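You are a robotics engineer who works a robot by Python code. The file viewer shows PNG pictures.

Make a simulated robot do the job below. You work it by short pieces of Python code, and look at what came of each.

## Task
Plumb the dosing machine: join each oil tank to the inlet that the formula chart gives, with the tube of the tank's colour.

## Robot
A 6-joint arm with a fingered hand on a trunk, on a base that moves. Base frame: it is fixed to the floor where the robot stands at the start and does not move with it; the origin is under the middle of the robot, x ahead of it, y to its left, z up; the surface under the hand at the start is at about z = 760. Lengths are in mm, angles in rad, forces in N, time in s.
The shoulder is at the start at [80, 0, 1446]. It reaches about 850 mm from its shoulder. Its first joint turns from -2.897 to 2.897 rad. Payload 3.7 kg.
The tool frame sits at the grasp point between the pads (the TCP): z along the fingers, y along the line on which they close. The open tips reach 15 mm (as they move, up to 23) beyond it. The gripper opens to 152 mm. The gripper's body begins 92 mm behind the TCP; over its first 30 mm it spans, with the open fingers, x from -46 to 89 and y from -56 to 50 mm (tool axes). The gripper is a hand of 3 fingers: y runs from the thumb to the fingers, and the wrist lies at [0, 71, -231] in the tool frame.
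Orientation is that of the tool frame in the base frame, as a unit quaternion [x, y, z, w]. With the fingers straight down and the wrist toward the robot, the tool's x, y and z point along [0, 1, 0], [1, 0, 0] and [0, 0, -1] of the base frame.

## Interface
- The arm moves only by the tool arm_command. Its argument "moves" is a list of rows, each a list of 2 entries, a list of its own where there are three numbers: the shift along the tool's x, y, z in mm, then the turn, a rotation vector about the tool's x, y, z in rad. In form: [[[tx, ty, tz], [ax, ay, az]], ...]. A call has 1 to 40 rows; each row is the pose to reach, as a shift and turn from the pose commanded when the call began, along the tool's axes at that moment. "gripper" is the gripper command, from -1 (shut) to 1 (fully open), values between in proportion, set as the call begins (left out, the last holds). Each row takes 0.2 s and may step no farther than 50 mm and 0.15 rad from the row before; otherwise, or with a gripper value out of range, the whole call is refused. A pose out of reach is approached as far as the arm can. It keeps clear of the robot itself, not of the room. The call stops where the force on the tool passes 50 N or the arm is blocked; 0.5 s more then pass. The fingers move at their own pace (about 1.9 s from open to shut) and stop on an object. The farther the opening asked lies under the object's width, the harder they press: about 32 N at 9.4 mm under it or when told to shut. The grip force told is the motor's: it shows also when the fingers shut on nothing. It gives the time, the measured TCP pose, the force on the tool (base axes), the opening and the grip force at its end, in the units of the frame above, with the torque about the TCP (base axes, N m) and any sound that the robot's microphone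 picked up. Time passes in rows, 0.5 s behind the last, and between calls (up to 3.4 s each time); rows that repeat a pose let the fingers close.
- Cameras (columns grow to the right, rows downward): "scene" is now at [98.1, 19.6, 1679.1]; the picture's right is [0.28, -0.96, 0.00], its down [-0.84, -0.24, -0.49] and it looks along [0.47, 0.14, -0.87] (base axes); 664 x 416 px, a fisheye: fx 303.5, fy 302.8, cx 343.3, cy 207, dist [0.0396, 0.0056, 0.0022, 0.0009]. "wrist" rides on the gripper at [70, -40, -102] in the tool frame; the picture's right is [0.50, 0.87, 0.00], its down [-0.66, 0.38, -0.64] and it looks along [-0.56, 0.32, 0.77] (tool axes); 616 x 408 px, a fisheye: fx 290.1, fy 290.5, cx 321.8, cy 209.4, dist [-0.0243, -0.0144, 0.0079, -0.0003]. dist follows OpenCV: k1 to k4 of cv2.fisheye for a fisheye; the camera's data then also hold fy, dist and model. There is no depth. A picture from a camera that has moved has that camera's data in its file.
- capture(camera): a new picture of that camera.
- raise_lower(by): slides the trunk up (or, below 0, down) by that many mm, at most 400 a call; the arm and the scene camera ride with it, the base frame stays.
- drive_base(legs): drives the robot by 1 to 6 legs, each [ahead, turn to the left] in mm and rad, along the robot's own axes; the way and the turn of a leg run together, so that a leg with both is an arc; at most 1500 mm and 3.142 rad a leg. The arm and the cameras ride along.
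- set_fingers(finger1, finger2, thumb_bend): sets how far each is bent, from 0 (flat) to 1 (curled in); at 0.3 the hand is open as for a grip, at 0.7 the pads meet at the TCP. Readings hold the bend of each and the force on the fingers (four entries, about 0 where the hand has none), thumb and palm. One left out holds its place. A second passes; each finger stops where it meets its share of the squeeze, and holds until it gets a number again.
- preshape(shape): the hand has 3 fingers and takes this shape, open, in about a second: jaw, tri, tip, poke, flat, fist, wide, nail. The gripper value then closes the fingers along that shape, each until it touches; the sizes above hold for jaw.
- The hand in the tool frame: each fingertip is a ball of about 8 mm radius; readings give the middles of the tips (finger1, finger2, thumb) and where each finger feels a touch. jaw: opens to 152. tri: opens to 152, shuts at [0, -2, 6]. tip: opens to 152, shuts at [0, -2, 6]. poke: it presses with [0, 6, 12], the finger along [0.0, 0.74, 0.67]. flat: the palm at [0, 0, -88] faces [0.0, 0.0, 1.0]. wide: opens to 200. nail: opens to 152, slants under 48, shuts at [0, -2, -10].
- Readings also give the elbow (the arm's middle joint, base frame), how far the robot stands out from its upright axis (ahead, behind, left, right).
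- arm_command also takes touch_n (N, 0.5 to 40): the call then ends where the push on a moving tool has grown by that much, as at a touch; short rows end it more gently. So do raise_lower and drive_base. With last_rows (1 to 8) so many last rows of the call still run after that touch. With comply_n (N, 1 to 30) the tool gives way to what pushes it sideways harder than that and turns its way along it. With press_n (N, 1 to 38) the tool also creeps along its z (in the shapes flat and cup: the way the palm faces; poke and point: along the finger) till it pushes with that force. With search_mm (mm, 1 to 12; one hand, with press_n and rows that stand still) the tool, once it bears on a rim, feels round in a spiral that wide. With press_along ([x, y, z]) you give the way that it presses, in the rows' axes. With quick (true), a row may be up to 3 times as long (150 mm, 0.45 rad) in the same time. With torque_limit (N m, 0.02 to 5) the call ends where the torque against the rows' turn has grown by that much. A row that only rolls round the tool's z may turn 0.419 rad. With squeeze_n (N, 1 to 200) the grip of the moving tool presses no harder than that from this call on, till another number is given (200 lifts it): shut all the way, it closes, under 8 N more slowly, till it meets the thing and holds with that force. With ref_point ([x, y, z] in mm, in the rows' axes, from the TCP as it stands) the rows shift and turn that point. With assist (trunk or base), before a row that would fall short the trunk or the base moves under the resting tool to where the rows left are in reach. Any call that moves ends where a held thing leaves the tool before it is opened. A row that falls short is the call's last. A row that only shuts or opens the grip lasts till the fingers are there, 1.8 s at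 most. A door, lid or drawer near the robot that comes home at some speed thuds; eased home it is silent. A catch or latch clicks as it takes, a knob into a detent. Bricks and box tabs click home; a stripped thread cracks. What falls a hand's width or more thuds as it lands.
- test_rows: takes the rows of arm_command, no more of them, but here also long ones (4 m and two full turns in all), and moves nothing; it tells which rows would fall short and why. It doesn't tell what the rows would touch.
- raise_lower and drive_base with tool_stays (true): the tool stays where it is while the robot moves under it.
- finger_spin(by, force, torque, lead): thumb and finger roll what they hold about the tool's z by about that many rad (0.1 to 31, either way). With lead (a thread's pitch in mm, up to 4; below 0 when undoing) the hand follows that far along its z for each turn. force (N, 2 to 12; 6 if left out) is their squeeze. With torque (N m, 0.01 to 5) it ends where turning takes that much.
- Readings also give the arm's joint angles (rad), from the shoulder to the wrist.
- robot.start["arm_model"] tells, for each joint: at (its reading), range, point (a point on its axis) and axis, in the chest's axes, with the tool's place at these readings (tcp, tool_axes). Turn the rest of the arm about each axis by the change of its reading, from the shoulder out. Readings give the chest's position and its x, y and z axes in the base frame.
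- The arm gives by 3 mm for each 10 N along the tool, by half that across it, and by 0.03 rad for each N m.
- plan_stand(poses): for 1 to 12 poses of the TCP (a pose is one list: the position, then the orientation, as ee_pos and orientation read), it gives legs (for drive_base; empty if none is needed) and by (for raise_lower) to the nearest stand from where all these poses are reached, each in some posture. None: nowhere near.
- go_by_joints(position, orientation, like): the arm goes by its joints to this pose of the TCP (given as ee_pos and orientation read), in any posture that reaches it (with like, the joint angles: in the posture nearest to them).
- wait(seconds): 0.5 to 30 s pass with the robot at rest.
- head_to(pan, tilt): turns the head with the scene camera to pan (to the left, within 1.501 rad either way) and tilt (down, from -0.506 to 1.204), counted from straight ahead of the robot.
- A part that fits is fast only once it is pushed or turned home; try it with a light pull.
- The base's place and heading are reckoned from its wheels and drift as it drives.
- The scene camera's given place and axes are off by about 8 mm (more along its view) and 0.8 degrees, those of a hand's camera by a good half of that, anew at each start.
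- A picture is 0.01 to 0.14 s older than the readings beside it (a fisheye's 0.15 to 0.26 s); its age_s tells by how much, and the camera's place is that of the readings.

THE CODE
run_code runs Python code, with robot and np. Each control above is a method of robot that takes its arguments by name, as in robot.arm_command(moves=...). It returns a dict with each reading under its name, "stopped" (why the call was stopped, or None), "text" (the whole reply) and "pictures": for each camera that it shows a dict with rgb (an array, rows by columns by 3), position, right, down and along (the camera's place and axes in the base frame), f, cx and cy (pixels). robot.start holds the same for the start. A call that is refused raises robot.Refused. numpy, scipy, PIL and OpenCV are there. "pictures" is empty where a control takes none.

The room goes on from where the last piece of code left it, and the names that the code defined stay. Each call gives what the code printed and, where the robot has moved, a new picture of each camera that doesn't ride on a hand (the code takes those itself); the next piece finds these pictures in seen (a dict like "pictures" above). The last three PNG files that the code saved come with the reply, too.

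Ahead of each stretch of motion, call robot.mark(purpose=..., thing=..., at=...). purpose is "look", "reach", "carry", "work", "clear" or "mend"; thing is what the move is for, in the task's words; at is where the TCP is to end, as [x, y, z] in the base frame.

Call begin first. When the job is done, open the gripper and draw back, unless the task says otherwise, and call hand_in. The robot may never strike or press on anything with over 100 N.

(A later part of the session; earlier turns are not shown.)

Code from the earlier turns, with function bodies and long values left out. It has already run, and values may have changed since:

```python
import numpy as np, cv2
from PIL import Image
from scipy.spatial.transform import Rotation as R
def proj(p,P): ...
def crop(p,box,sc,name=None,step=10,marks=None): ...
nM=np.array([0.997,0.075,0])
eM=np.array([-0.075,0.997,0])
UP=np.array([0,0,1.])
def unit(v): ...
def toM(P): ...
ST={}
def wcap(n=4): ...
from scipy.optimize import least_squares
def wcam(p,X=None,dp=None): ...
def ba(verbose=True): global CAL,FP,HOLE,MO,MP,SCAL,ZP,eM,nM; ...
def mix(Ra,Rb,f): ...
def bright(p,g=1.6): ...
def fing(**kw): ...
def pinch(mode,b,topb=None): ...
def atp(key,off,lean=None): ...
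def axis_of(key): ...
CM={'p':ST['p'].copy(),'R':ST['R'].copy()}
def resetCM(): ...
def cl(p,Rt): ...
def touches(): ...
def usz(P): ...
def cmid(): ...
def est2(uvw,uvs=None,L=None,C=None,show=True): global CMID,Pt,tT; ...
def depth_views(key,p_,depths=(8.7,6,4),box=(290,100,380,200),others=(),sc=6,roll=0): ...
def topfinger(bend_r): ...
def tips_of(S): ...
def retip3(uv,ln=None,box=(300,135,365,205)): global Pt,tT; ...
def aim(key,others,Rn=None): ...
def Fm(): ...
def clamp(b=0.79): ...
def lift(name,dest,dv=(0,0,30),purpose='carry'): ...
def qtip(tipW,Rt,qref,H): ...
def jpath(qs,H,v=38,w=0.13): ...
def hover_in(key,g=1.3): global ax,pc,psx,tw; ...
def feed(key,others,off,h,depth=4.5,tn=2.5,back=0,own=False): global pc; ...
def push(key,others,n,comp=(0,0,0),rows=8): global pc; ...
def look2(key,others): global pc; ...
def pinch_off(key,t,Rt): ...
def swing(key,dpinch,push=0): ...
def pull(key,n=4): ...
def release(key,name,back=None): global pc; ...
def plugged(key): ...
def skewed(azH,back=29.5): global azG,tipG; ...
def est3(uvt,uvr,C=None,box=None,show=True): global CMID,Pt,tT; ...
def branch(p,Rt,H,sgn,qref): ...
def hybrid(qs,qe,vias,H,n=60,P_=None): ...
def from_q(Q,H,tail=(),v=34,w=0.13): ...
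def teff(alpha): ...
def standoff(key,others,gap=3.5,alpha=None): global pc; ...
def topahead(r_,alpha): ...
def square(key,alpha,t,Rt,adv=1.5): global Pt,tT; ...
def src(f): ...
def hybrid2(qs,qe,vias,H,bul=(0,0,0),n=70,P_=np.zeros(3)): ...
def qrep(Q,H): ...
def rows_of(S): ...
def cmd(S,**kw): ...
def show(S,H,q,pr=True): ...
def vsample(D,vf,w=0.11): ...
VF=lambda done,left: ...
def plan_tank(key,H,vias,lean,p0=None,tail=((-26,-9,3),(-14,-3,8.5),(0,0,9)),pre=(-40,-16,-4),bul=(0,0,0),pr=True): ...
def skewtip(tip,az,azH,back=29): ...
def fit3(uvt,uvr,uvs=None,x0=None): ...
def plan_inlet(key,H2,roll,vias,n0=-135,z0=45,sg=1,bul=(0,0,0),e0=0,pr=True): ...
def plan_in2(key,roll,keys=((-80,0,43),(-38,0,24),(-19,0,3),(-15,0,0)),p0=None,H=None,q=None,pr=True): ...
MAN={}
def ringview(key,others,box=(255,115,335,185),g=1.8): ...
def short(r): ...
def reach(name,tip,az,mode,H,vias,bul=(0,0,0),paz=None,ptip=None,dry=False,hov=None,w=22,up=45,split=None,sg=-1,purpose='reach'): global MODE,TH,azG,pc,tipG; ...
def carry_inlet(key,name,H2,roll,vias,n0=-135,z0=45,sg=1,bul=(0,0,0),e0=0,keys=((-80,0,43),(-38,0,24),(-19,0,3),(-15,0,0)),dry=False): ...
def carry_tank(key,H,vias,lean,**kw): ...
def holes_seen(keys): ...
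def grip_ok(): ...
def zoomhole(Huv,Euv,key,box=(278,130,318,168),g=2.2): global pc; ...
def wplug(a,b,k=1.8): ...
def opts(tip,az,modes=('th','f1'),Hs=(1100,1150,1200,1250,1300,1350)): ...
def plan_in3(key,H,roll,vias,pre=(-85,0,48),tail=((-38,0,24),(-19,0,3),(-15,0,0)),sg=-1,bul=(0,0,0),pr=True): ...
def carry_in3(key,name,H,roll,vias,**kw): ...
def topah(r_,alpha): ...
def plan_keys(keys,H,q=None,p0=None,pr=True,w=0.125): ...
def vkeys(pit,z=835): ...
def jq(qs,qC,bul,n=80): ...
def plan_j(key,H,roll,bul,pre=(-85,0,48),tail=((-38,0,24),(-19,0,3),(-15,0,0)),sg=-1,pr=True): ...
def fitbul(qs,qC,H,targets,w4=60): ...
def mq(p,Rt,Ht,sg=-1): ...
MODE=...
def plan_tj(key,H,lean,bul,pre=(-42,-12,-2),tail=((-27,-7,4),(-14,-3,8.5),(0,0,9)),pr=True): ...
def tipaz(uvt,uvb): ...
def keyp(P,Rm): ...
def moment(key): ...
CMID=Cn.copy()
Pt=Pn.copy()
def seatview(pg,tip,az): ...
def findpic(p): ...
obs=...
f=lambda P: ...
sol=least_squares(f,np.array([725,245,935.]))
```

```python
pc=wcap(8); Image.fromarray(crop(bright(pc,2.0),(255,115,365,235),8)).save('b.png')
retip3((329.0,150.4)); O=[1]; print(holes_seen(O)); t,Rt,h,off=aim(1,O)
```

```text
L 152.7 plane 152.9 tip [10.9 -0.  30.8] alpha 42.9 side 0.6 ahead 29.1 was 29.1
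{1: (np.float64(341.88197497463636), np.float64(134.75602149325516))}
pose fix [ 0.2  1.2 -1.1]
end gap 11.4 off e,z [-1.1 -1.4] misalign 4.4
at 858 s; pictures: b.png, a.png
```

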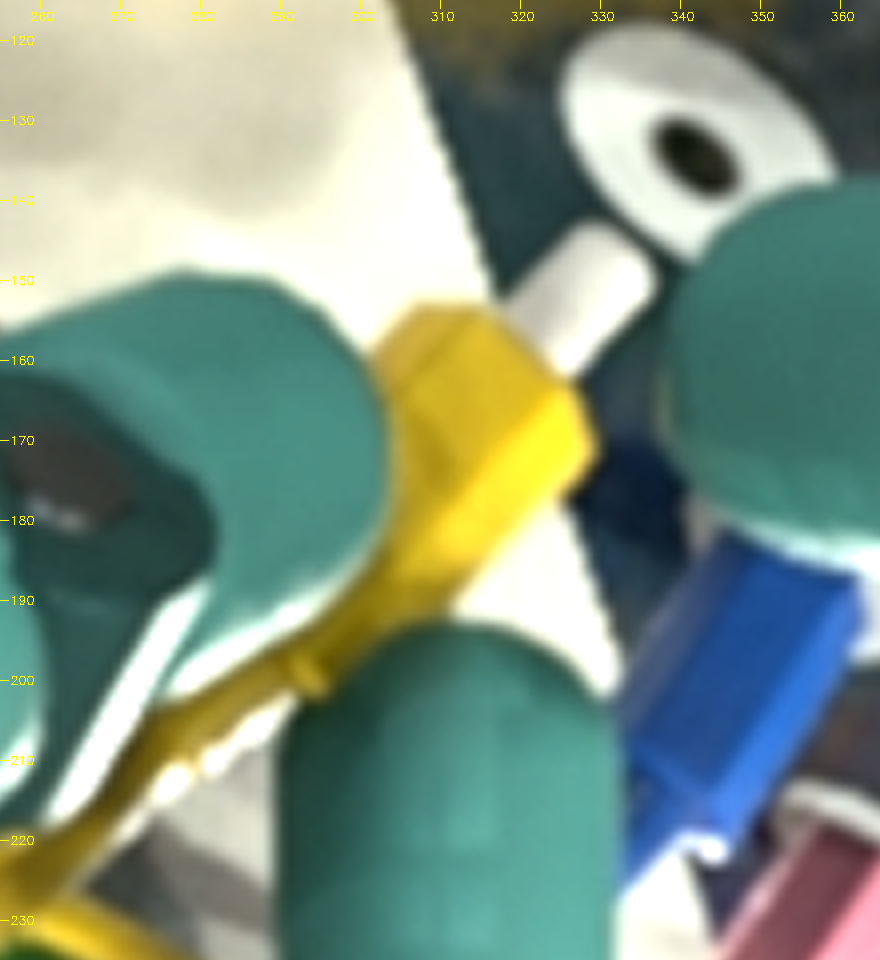

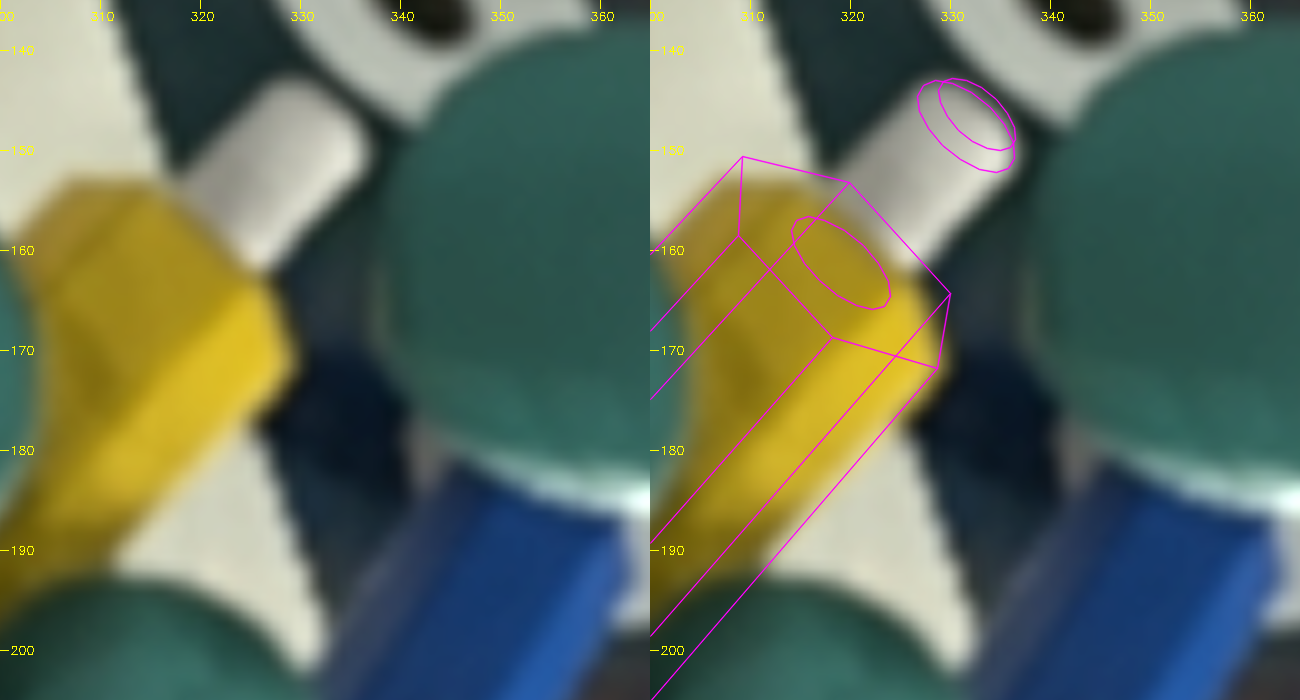

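```python
P_a=Pt.copy(); est3((329.0,150.4),(274.8,208.3),show=False); Pt=0.5*(Pt+P_a); tT=unit(Pt-CMID); print(usz(Pt))
t,Rt,h,off=aim(1,O)
robot.mark(purpose='work',thing='yellow tube into inlet 1',at=(ST['p']+off+nM*(h+12)).round().tolist())
t,Rt,h,off=standoff(1,O,gap=4.3); ringview(1,O,(300,112,370,182))
```

```text
tip [11.2 -0.5 29.7] C [-8.3  0.3 10. ] alpha 46.5 side -0.4 ahead 27.7 L 151.5 res [ 0.1  0.1  0.3  0.3 -0.9  0.8 -0. ]
[11.  -0.2 30.2]
pose fix [ 0.2  1.2 -1.1]
end gap 11.7 off e,z [-1.5 -1.9] misalign 7.0
pose fix [ 0.2  1.2 -1.1]
end gap 11.7 off e,z [-1.5 -1.9] misalign 7.0
{'body': (14.9, 0), 'p_pink': (15.2, 10), 'p_2': (21.0, 5)}
p[722.8, 242.9, 946.7] F[0.4, 0.4, 0.6] ff[0.1, 15.6, 14.1]
pose fix [-0.   0.3 -0.3]
end gap 5.5 off e,z [0.1 1.2] misalign 0.2
pose fix [-0.   0.3 -0.3]
[340.8 140.4]
at 859 s; pictures: scene, a.png
```

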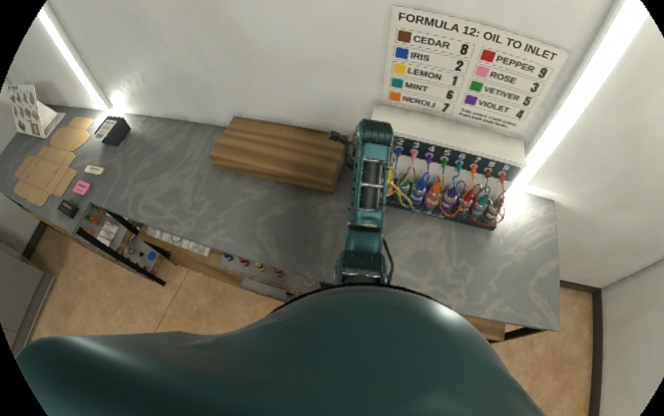

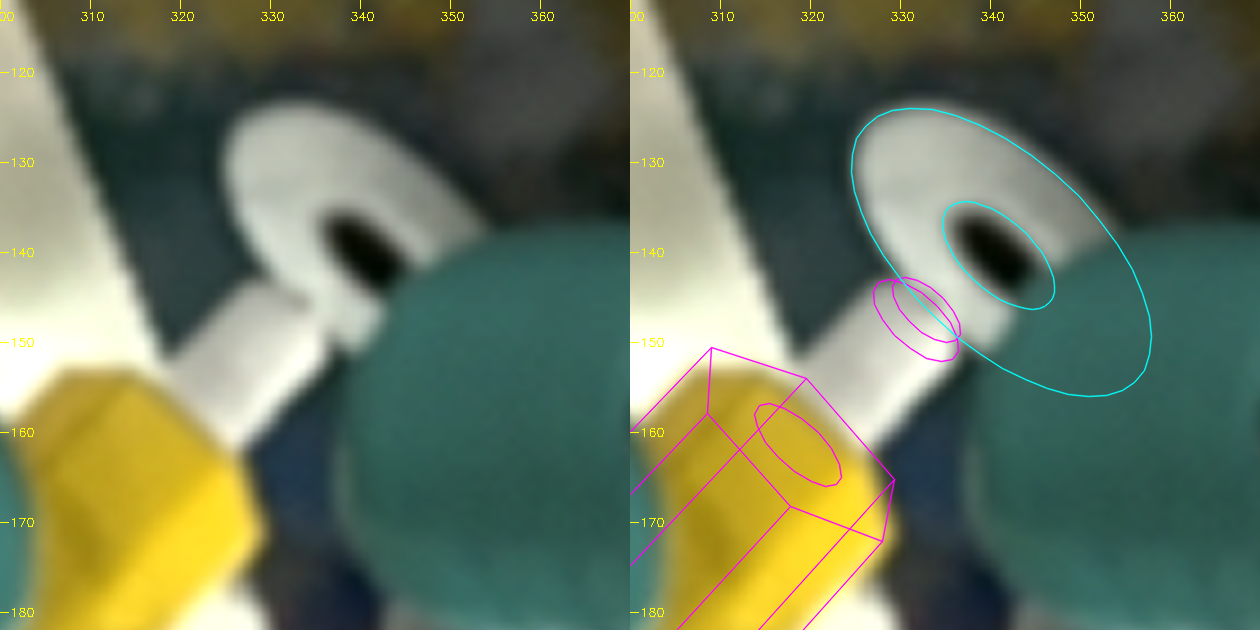

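```python
O=[]; t,Rt,h,off=feed(1,O,off-eM*0.1,h,depth=3.6); pc=wcap(8); Image.fromarray(crop(bright(pc,1.7),(300,120,360,180),15,None,5)).save('b.png'); print(np.linalg.norm(ST['tips'][1]-ST['tips'][2]))
```

```text
p[729.7, 243.6, 948.4] F[-0.3, -0.4, 0.7] ff[0.6, 15.7, 14.1] STOP in row 9: the force on the tool changed by as much as was aske
0 touch u,s,z [25.1  0.1 -9.1] | 26.7 world [10.8  8.9 22.8]
1 touch u,s,z [-2.5 -3.6  8.6] | 9.7 world [ 4.1  1.2 -8.7]
2 touch u,s,z [-1.7  5.   1. ] | 5.4 world [-0.  -5.4 -0.1]
end gap -0.6 off e,z [ 0.7 -1.1] misalign 0.2
21.320412753978285
at 861 s; pictures: scene, a.png, b.png
```

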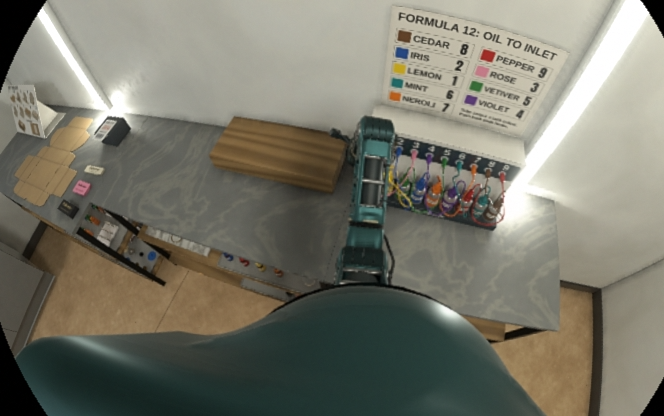

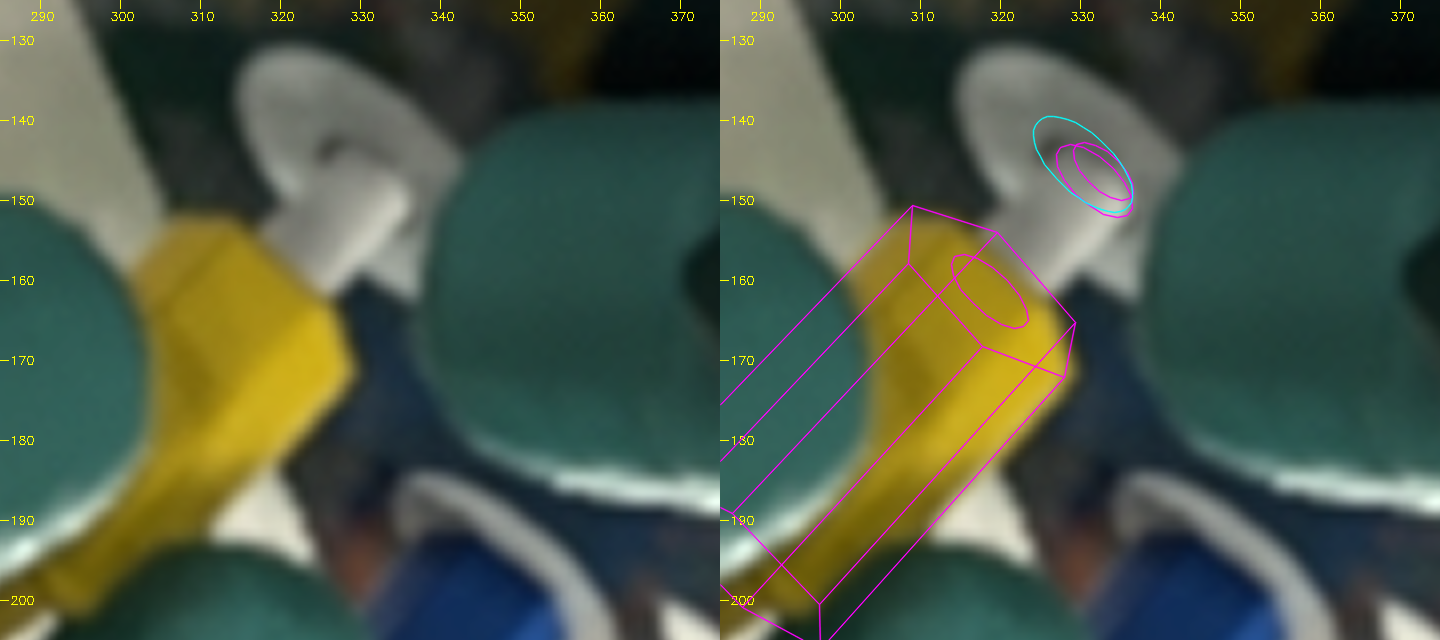

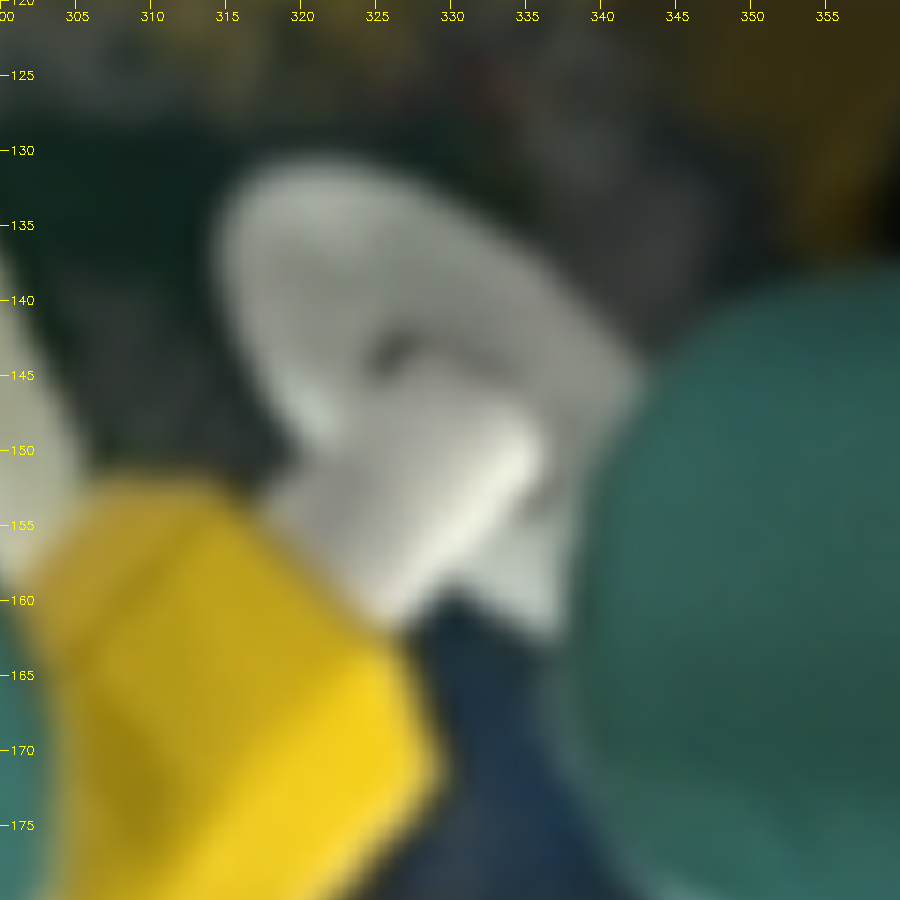

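```python
pc=wcap(14); dv=zoomhole((330.6,146.9),(331.9,146.6),1,(308,124,354,168),g=1.7); print(Fm(),ST['tips'].tolist(),ST['r']['bend'])
```

```text
hole-end n,e,z [ 0.   -0.66 -1.12]
[-0.3 -0.4  0.7] [[19.0, 11.6, 6.0], [-10.7, 6.2, 3.7], [-0.3, -12.2, 6.5]] [0.62, 0.69, 0.68]
at 861 s; pictures: a.png
```

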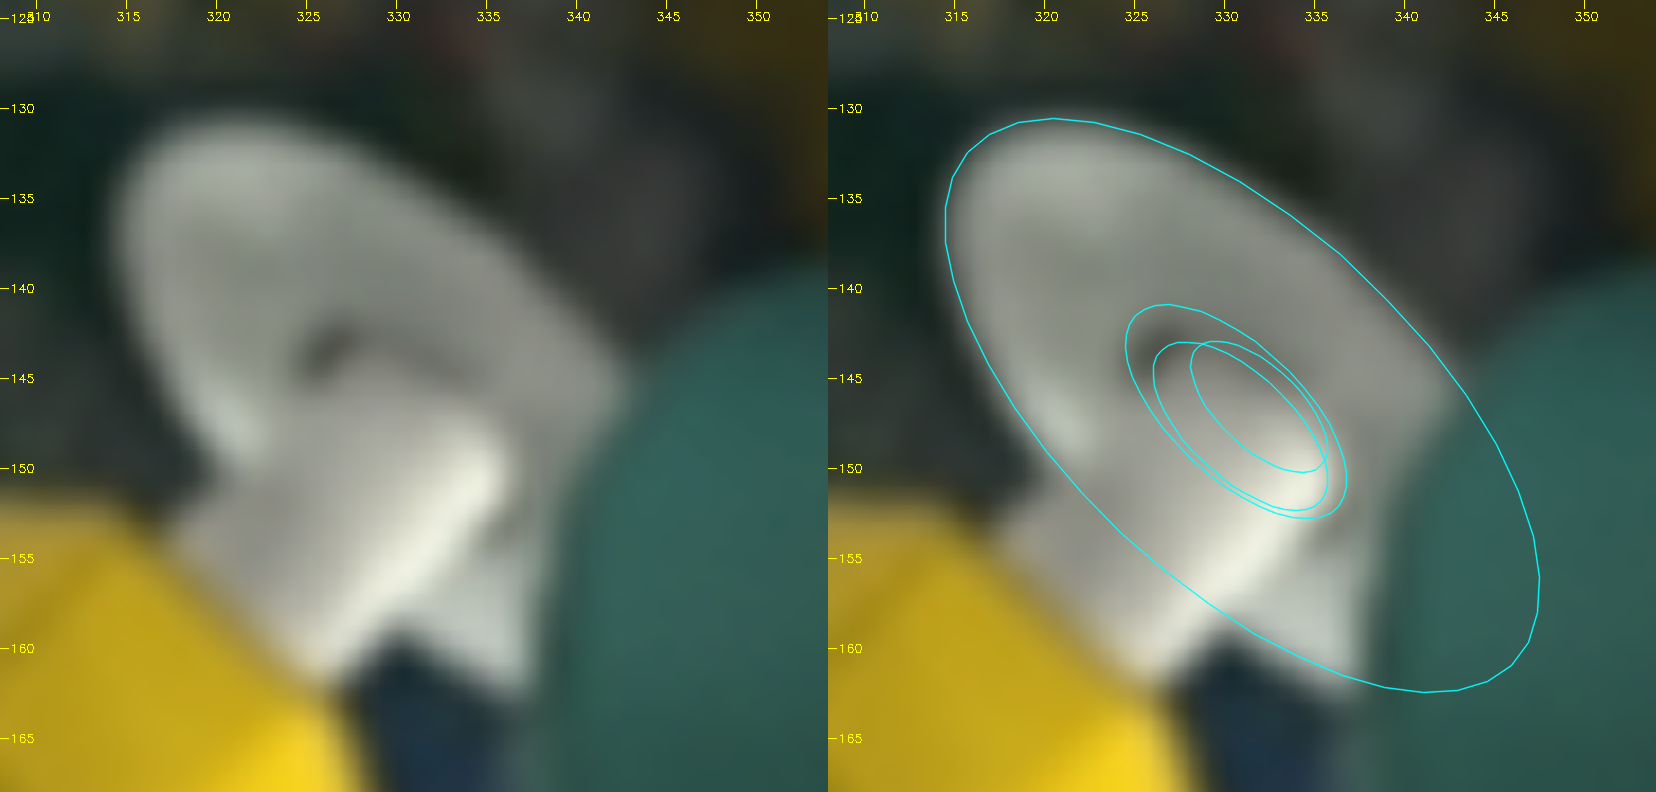

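```python
fing(finger1=0.672); touches(); print(usz(ST['tips'][0]))
t,Rt,h,off=feed(1,O,dv*0.5,0.0,depth=4.5); print(np.linalg.norm(ST['tips'][1]-ST['tips'][2]))
Image.fromarray(depth_views(1,pc,(1,-1,-3),box=(275,125,345,205),sc=7)).save('b.png')
```

```text
p[729.9, 242.4, 949.5] F[-1.0, 0.3, -1.4] ff[0.1, 15.6, 14.3]
1 touch u,s,z [-3.2 -5.   8.2] | 10.1 world [ 3.2  2.3 -9.3]
2 touch u,s,z [-2.1  6.1  1.7] | 6.7 world [ 0.3 -6.6 -0.6]
[13.3  0.3  7. ]
p[729.8, 243.6, 948.8] F[-1.1, 0.0, -0.2] ff[0.0, 15.7, 14.2] STOP in row 5: the force on the tool changed by as much as was aske
1 touch u,s,z [-3.6 -4.4  8.2] | 10.0 world [ 3.   1.7 -9.3]
2 touch u,s,z [-2.5  5.3  1.4] | 6.0 world [-0.3 -5.9 -0.9]
end gap -0.7 off e,z [ 1.1 -1.3] misalign 0.2
21.53601634471891
at 863 s; pictures: scene, a.png, b.png
```

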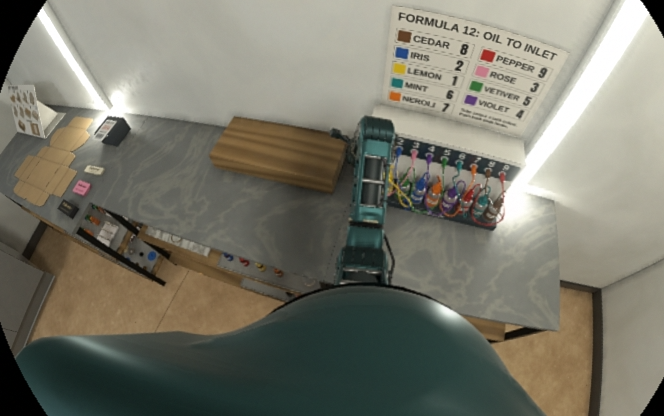

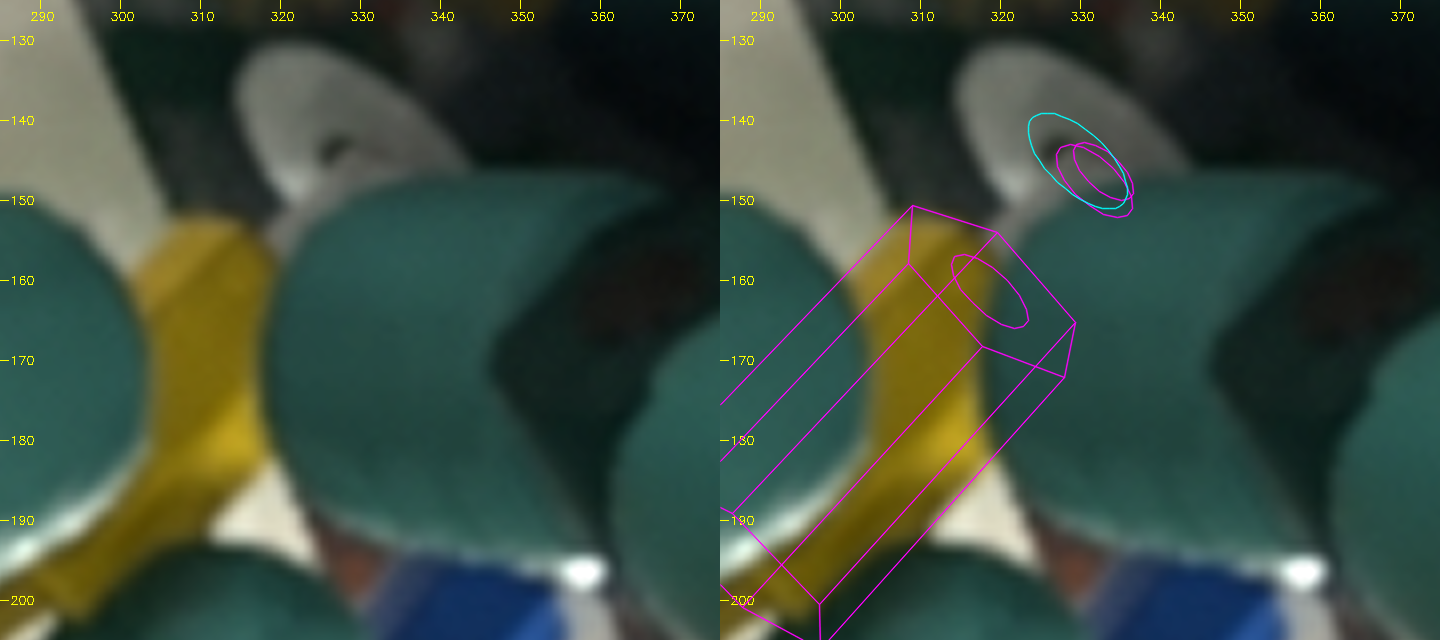

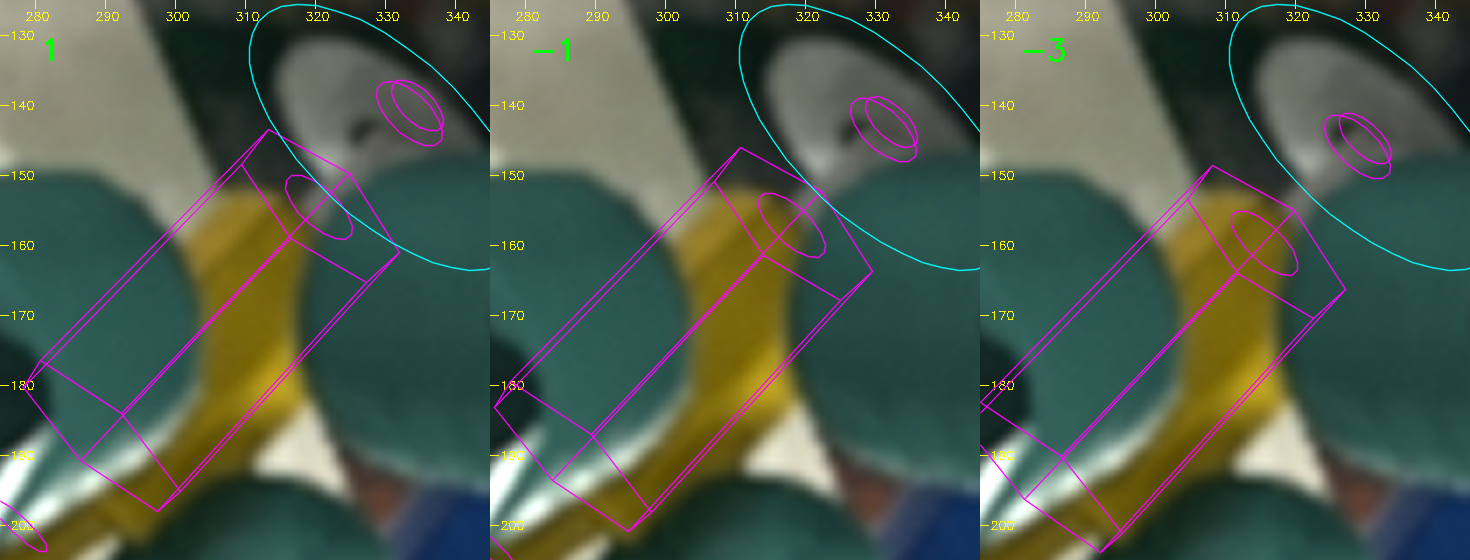

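```python
pc=wcap(14); dv=zoomhole((330.3,146.6),(332.1,146.8),1,(308,124,354,168),g=2.3)
```

```text
hole-end n,e,z [-0.   -0.4  -1.38]
at 863 s; pictures: a.png
```

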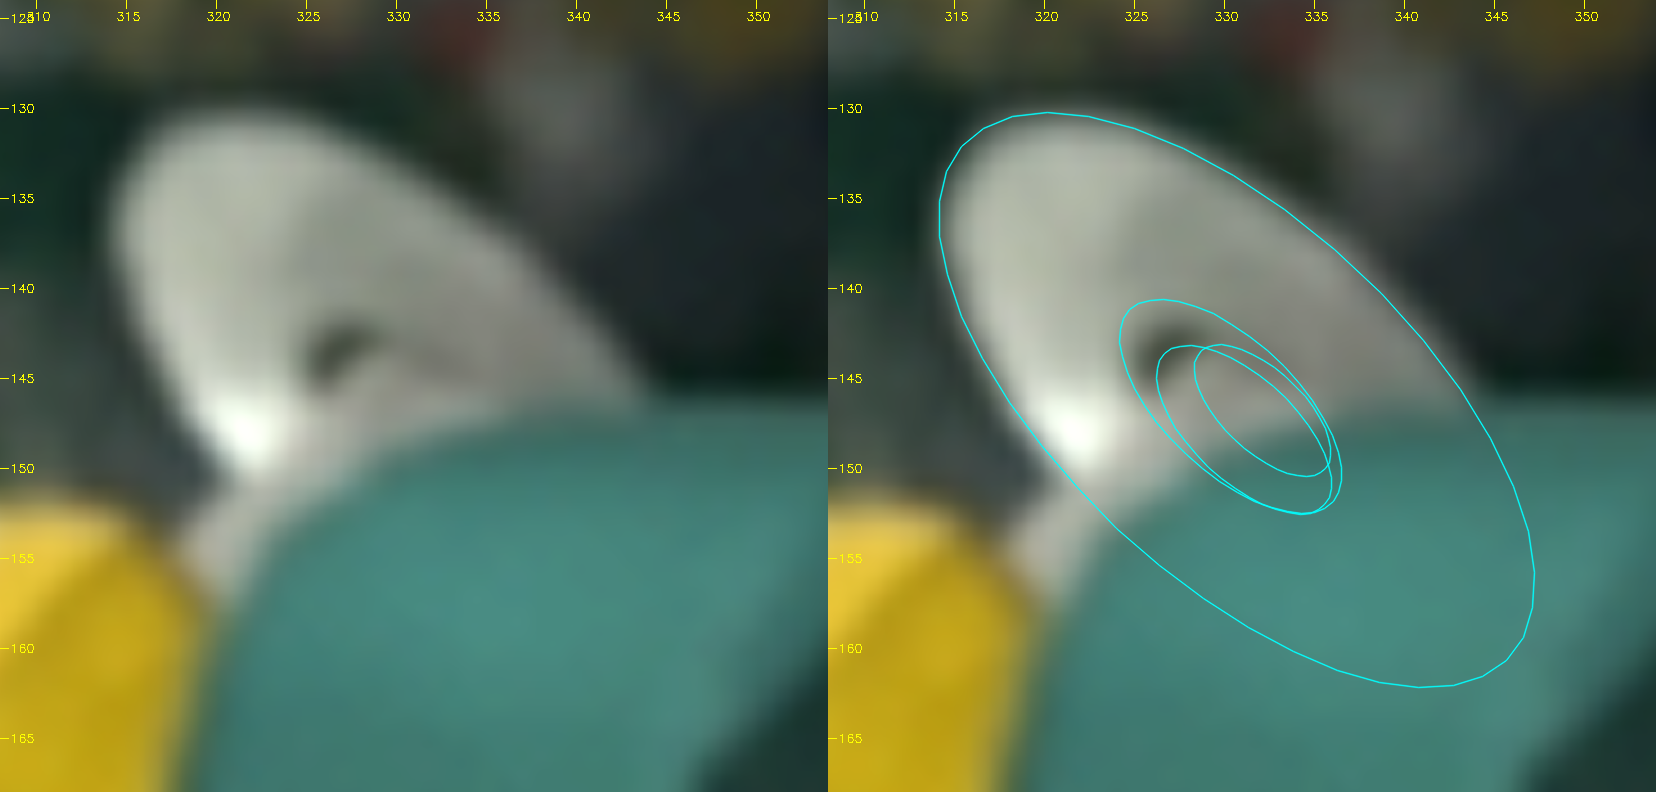

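```python
t,Rt,h,off=feed(1,O,-eM*0.6-UP*1.6,0.0,depth=4.5,back=1.0); print(np.linalg.norm(ST['tips'][1]-ST['tips'][2]))
Image.fromarray(depth_views(1,pc,(1,-1,-3),box=(275,125,345,205),sc=7)).save('b.png')
```

```text
p[732.7, 241.8, 947.5] F[-2.7, -1.6, -0.5] ff[0.0, 15.9, 14.0]
1 touch u,s,z [-2.8 -4.7  8.4] | 10.0 world [ 3.7  2.1 -9.1]
2 touch u,s,z [-2.3  4.6  0.3] | 5.1 world [-1.  -5.  -0.2]
end gap -3.9 off e,z [1.7 0.1] misalign 0.2
21.53601634471891
at 865 s; pictures: scene, a.png, b.png
```

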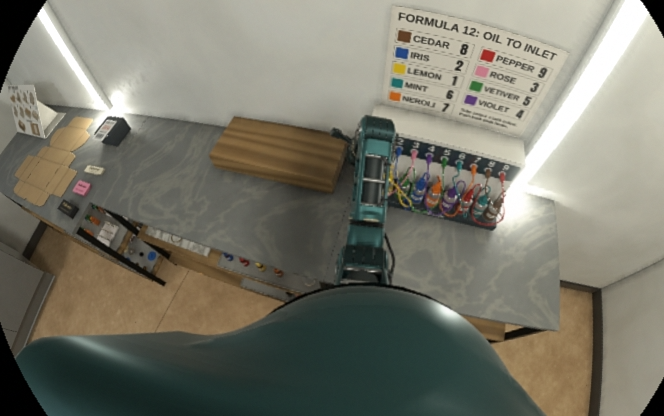

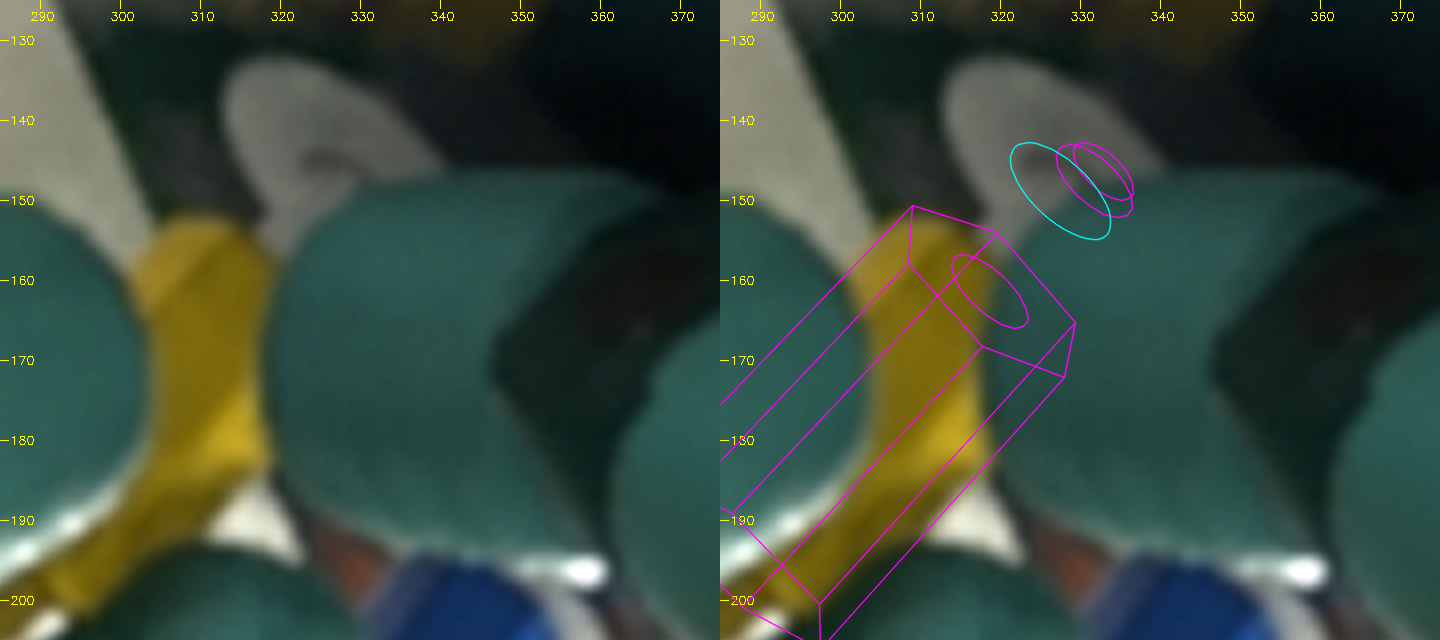

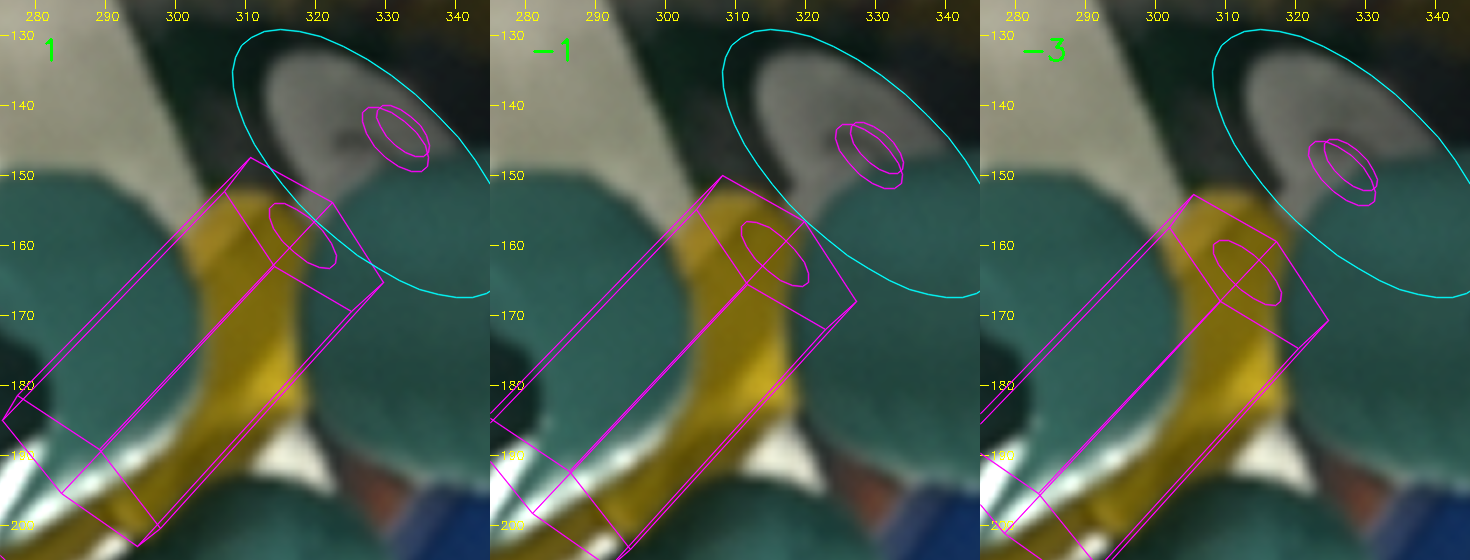

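```python
MAN[1]=(328.8,148.3); t,Rt,h,off=aim(1,[1]); pinch_off(1,t,Rt); print(Fm())
for al_ in (38,36,34):
    te=teff(al_); Rn=R.from_rotvec(np.cross(Rt@te,nM)).as_matrix()@Rt; p_=HOLE[1]-nM*19.3-Rn@CMID; print(al_,cl(p_,Rn),mq(p_,Rn,ST['ch'][2]))
```

```text
pose fix [-0.6 -0.1 -0.4]
end gap -3.4 off e,z [1.8 0.4] misalign 0.2
pinch centre n,e,z [-28.1  -1.8   0.1]
[-2.8 -1.4 -0.5]
38 {'body': (4.3, 0), 'p_2': (10.1, 5), 'p_pink': (14.7, 10)} (np.float64(1348.7), 0.48, 1.57, 4)
36 {'body': (5.9, 0), 'p_2': (9.7, 5), 'p_pink': (13.8, 10)} (np.float64(1348.7), 0.51, 1.59, 6)
34 {'body': (7.5, 0), 'p_2': (9.3, 5), 'p_pink': (13.0, 10)} (np.float64(1348.7), 0.55, 1.6, 7)
at 865 s; pictures: none, as the robot has not moved
```

```python
def square2(key,alpha,t,Rt,adv=1.5,lat=np.zeros(3)):
    global Pt,tT
    a=axis_of(key); te=teff(alpha); Rn=R.from_rotvec(np.cross(Rt@te,a)).as_matrix()@Rt; C0=t+Rt@CMID; C1=C0+a*adv+lat
    resetCM(); dp=CM['p']-t; dR=CM['R']@Rt.T; T=[(C0+(C1-C0)*k-mix(Rt,Rn,k)@CMID+dp,dR@mix(Rt,Rn,k)) for k in(.15,.35,.6,.85,1)]
    cmd(T,touch_n=6); ln=np.linalg.norm(Pt-CMID); tT=te; Pt=CMID+te*ln; print(Fm())
square2(1,35,t,Rt,adv=1.5,lat=eM*0.3); touches(); moment(1)
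pc=wcap(6); t,Rt,h,off=aim(1,[]); pinch_off(1,t,Rt)
Image.fromarray(depth_views(1,pc,(3,1,-1),box=(265,130,345,220),sc=7)).save('b.png')
Image.fromarray(crop(bright(pc,2.0),(255,115,365,235),8)).save('a.png')
```

```text
p[731.2, 241.6, 947.2] F[-0.2, 0.4, -1.8] ff[0.1, 16.6, 13.3]
[-0.2  0.4 -1.8]
1 touch u,s,z [-2.2 -4.   6.6] | 8.0 world [ 4.   2.3 -6.6]
2 touch u,s,z [-1.6  4.5  2.1] | 5.2 world [ 1.3 -5.  -0.8]
moment at mouth n,e,z [  3. -37. -52.] mean F None pinch 20.7
end gap -5.2 off e,z [2.4 1.1] misalign 0.1
pinch centre n,e,z [-26.4  -2.4  -0.4]
at 867 s; pictures: scene, b.png, a.png
```

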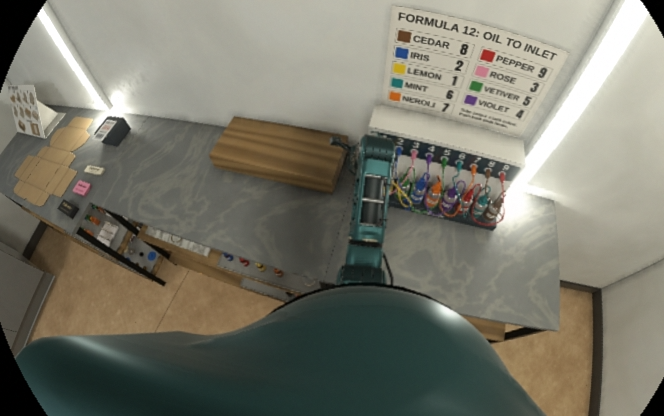

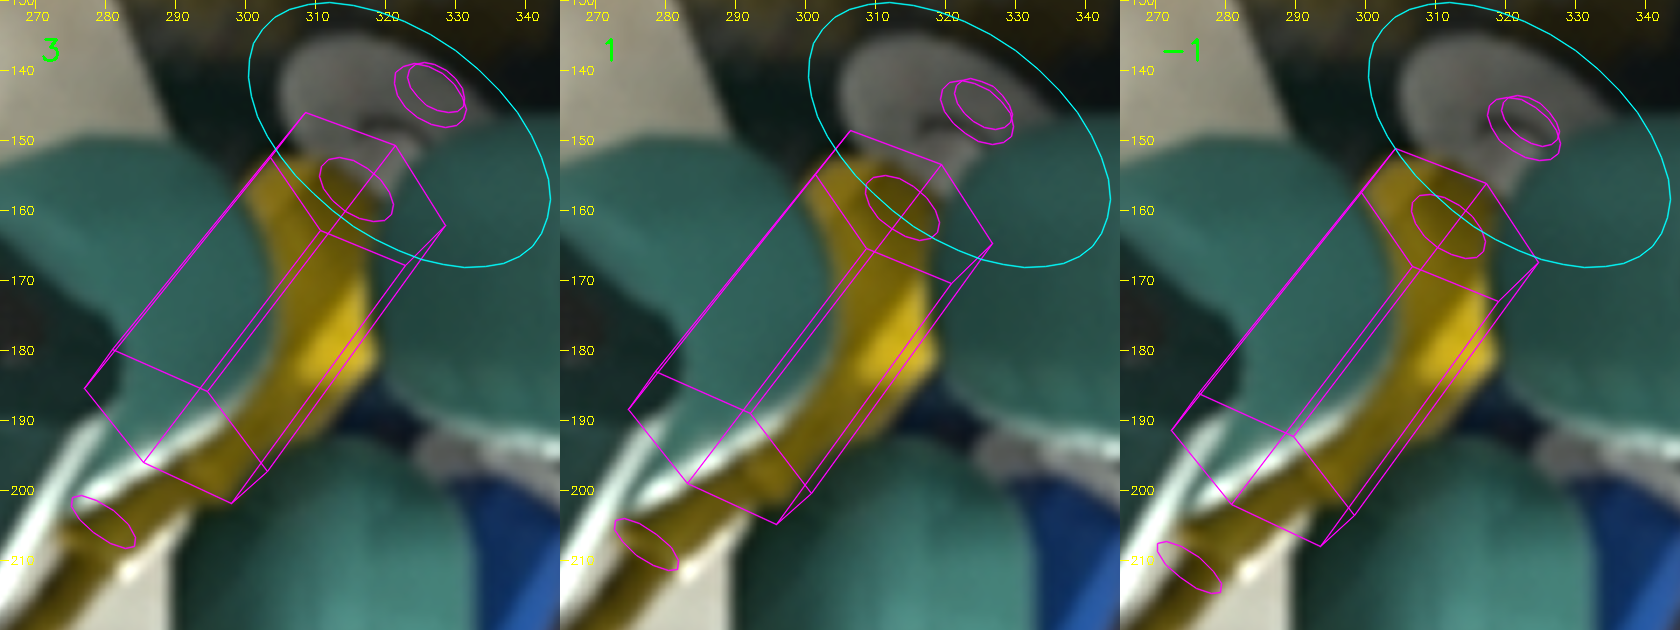

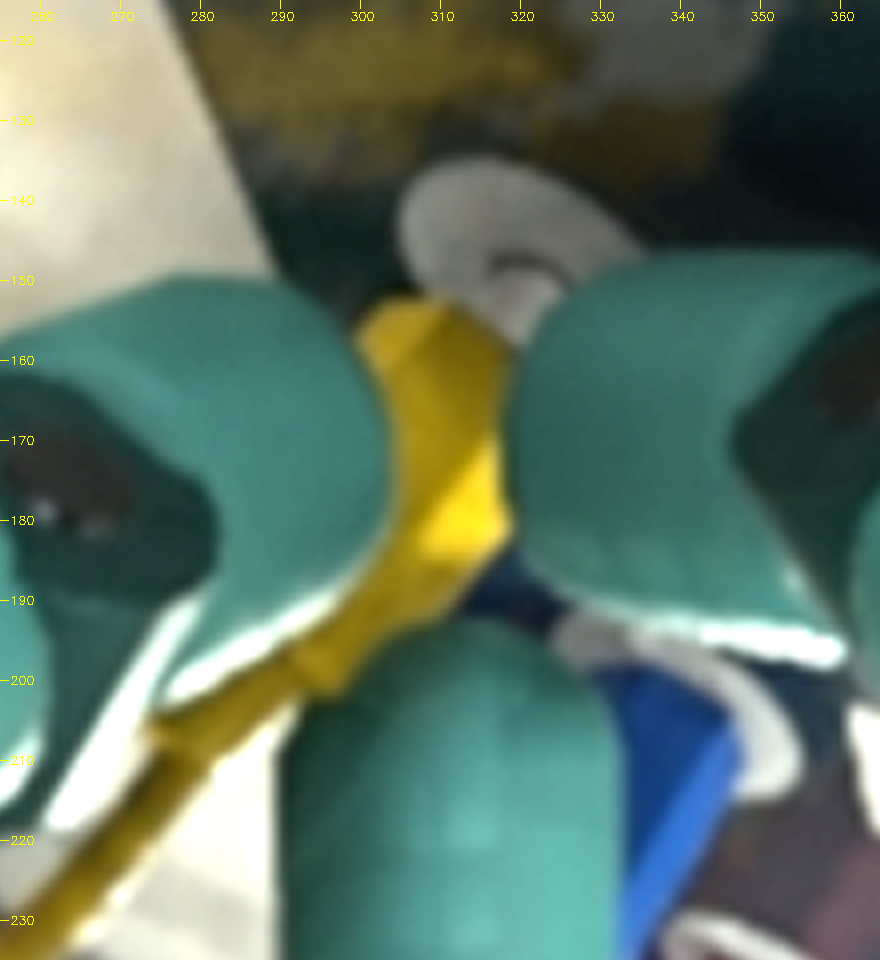

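```python
r=push(1,[],8,comp=eM*1.5-UP*0.3); moment(1); t,Rt,h,off=aim(1,[]); pinch_off(1,t,Rt)
Image.fromarray(depth_views(1,pc,(5,3,1),box=(265,130,345,220),sc=7)).save('b.png')
```

```text
p[733.9, 242.6, 945.6] F[-6.5, -1.3, 0.3] ff[0.0, 16.1, 12.9]
1 touch u,s,z [-2.1 -4.   7.2] | 8.5 world [ 4.5  2.2 -6.9]
2 touch u,s,z [-2.3  4.8  2.2] | 5.8 world [ 0.9 -5.5 -1.4]
moved n,e,z [ 2.8  0.8 -1.6] F [-6.6 -0.7  0.3]
end gap -7.7 off e,z [1.2 1.3] misalign 0.2
moment at mouth n,e,z [ 27.  37. -42.] mean F [-5.99, -1.95, -0.42] pinch 20.7
end gap -7.7 off e,z [1.2 1.3] misalign 0.2
pinch centre n,e,z [-23.9  -1.2  -0.8]
at 868 s; pictures: scene, a.png, b.png
```

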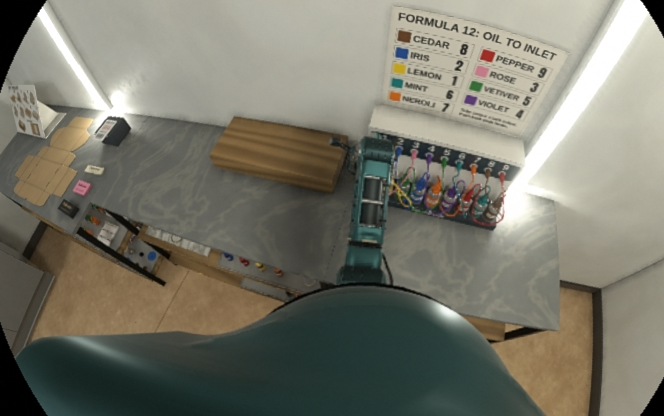

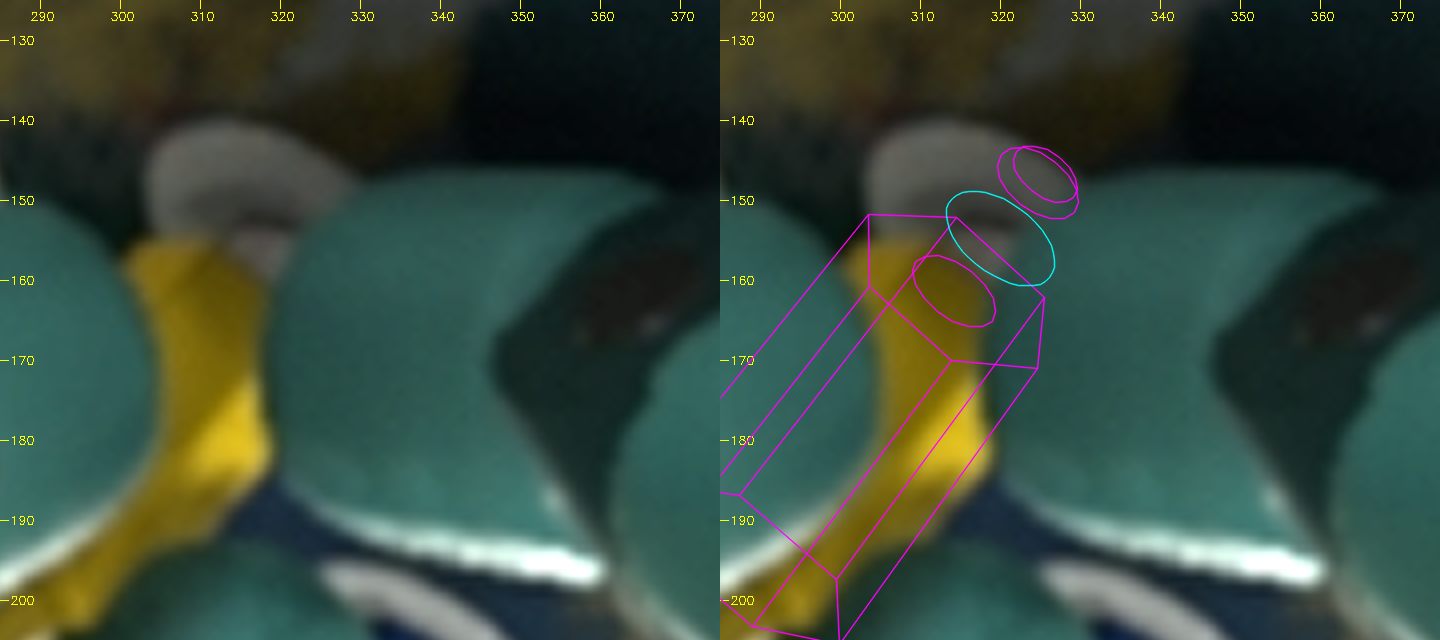

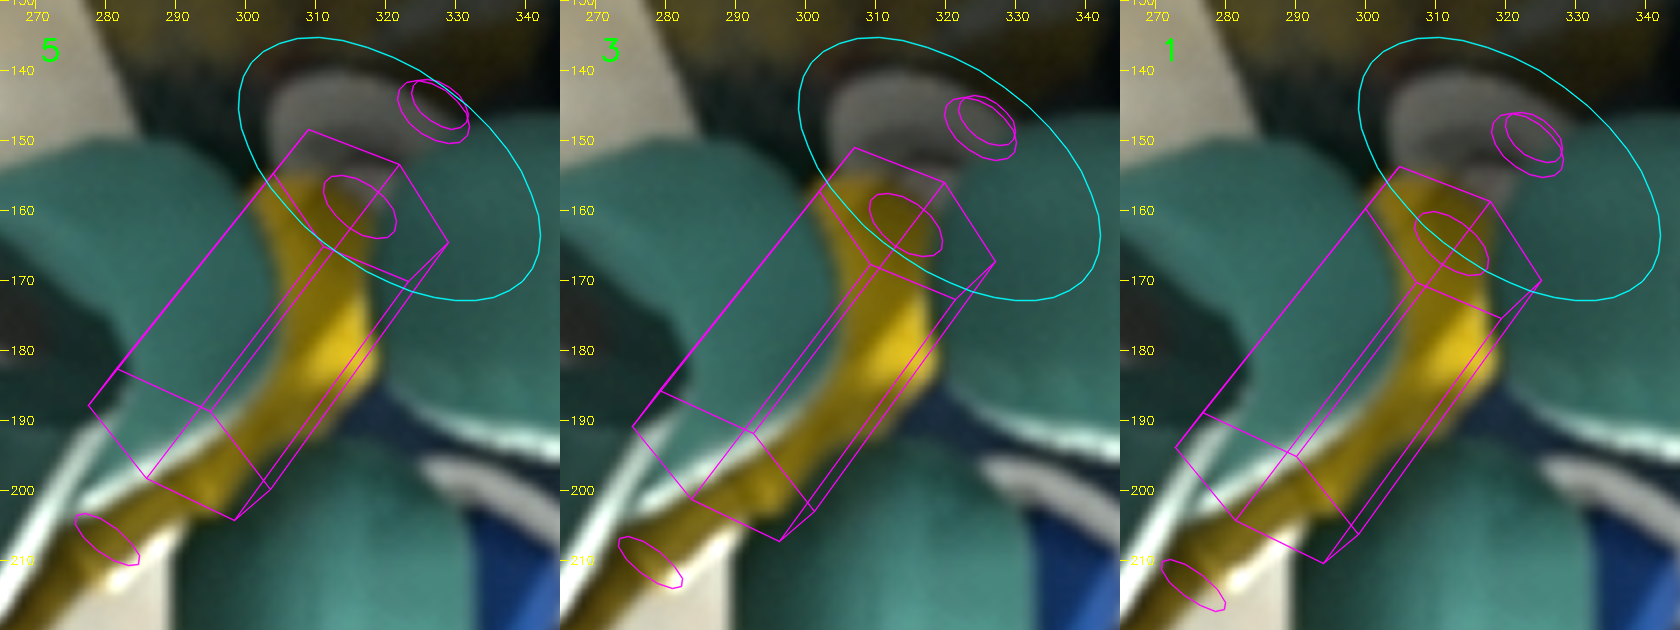

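```python
pinch(MODE,0.81,0.685); touches(); moment(1); print(Fm(),usz(ST['tips'][0]),usz(cmid()))
pc=wcap(4); t,Rt,h,off=aim(1,[]); pinch_off(1,t,Rt)
Image.fromarray(depth_views(1,pc,(5,3,1),box=(265,130,345,220),sc=7)).save('a.png')
```

```text
p[735.9, 245.0, 946.2] F[-4.0, -0.2, -0.7] ff[0.1, 20.1, 17.7]
1 touch u,s,z [-2.6 -4.6  5.2] | 7.4 world [ 2.5  2.9 -6.3]
2 touch u,s,z [-2.9  4.6  4.6] | 7.1 world [ 2.6 -5.8 -3.2]
moment at mouth n,e,z [-35.  61.  26.] mean F [-6.08, -0.74, -0.25] pinch 19.7
[-4.   0.1 -0.7] [11.2 -0.1  5.6] [-8.3  2.4  8.5]
end gap -9.3 off e,z [-0.2  1.4] misalign 0.1
pinch centre n,e,z [-22.7  -0.8  -0.2]
at 869 s; pictures: scene, a.png
```

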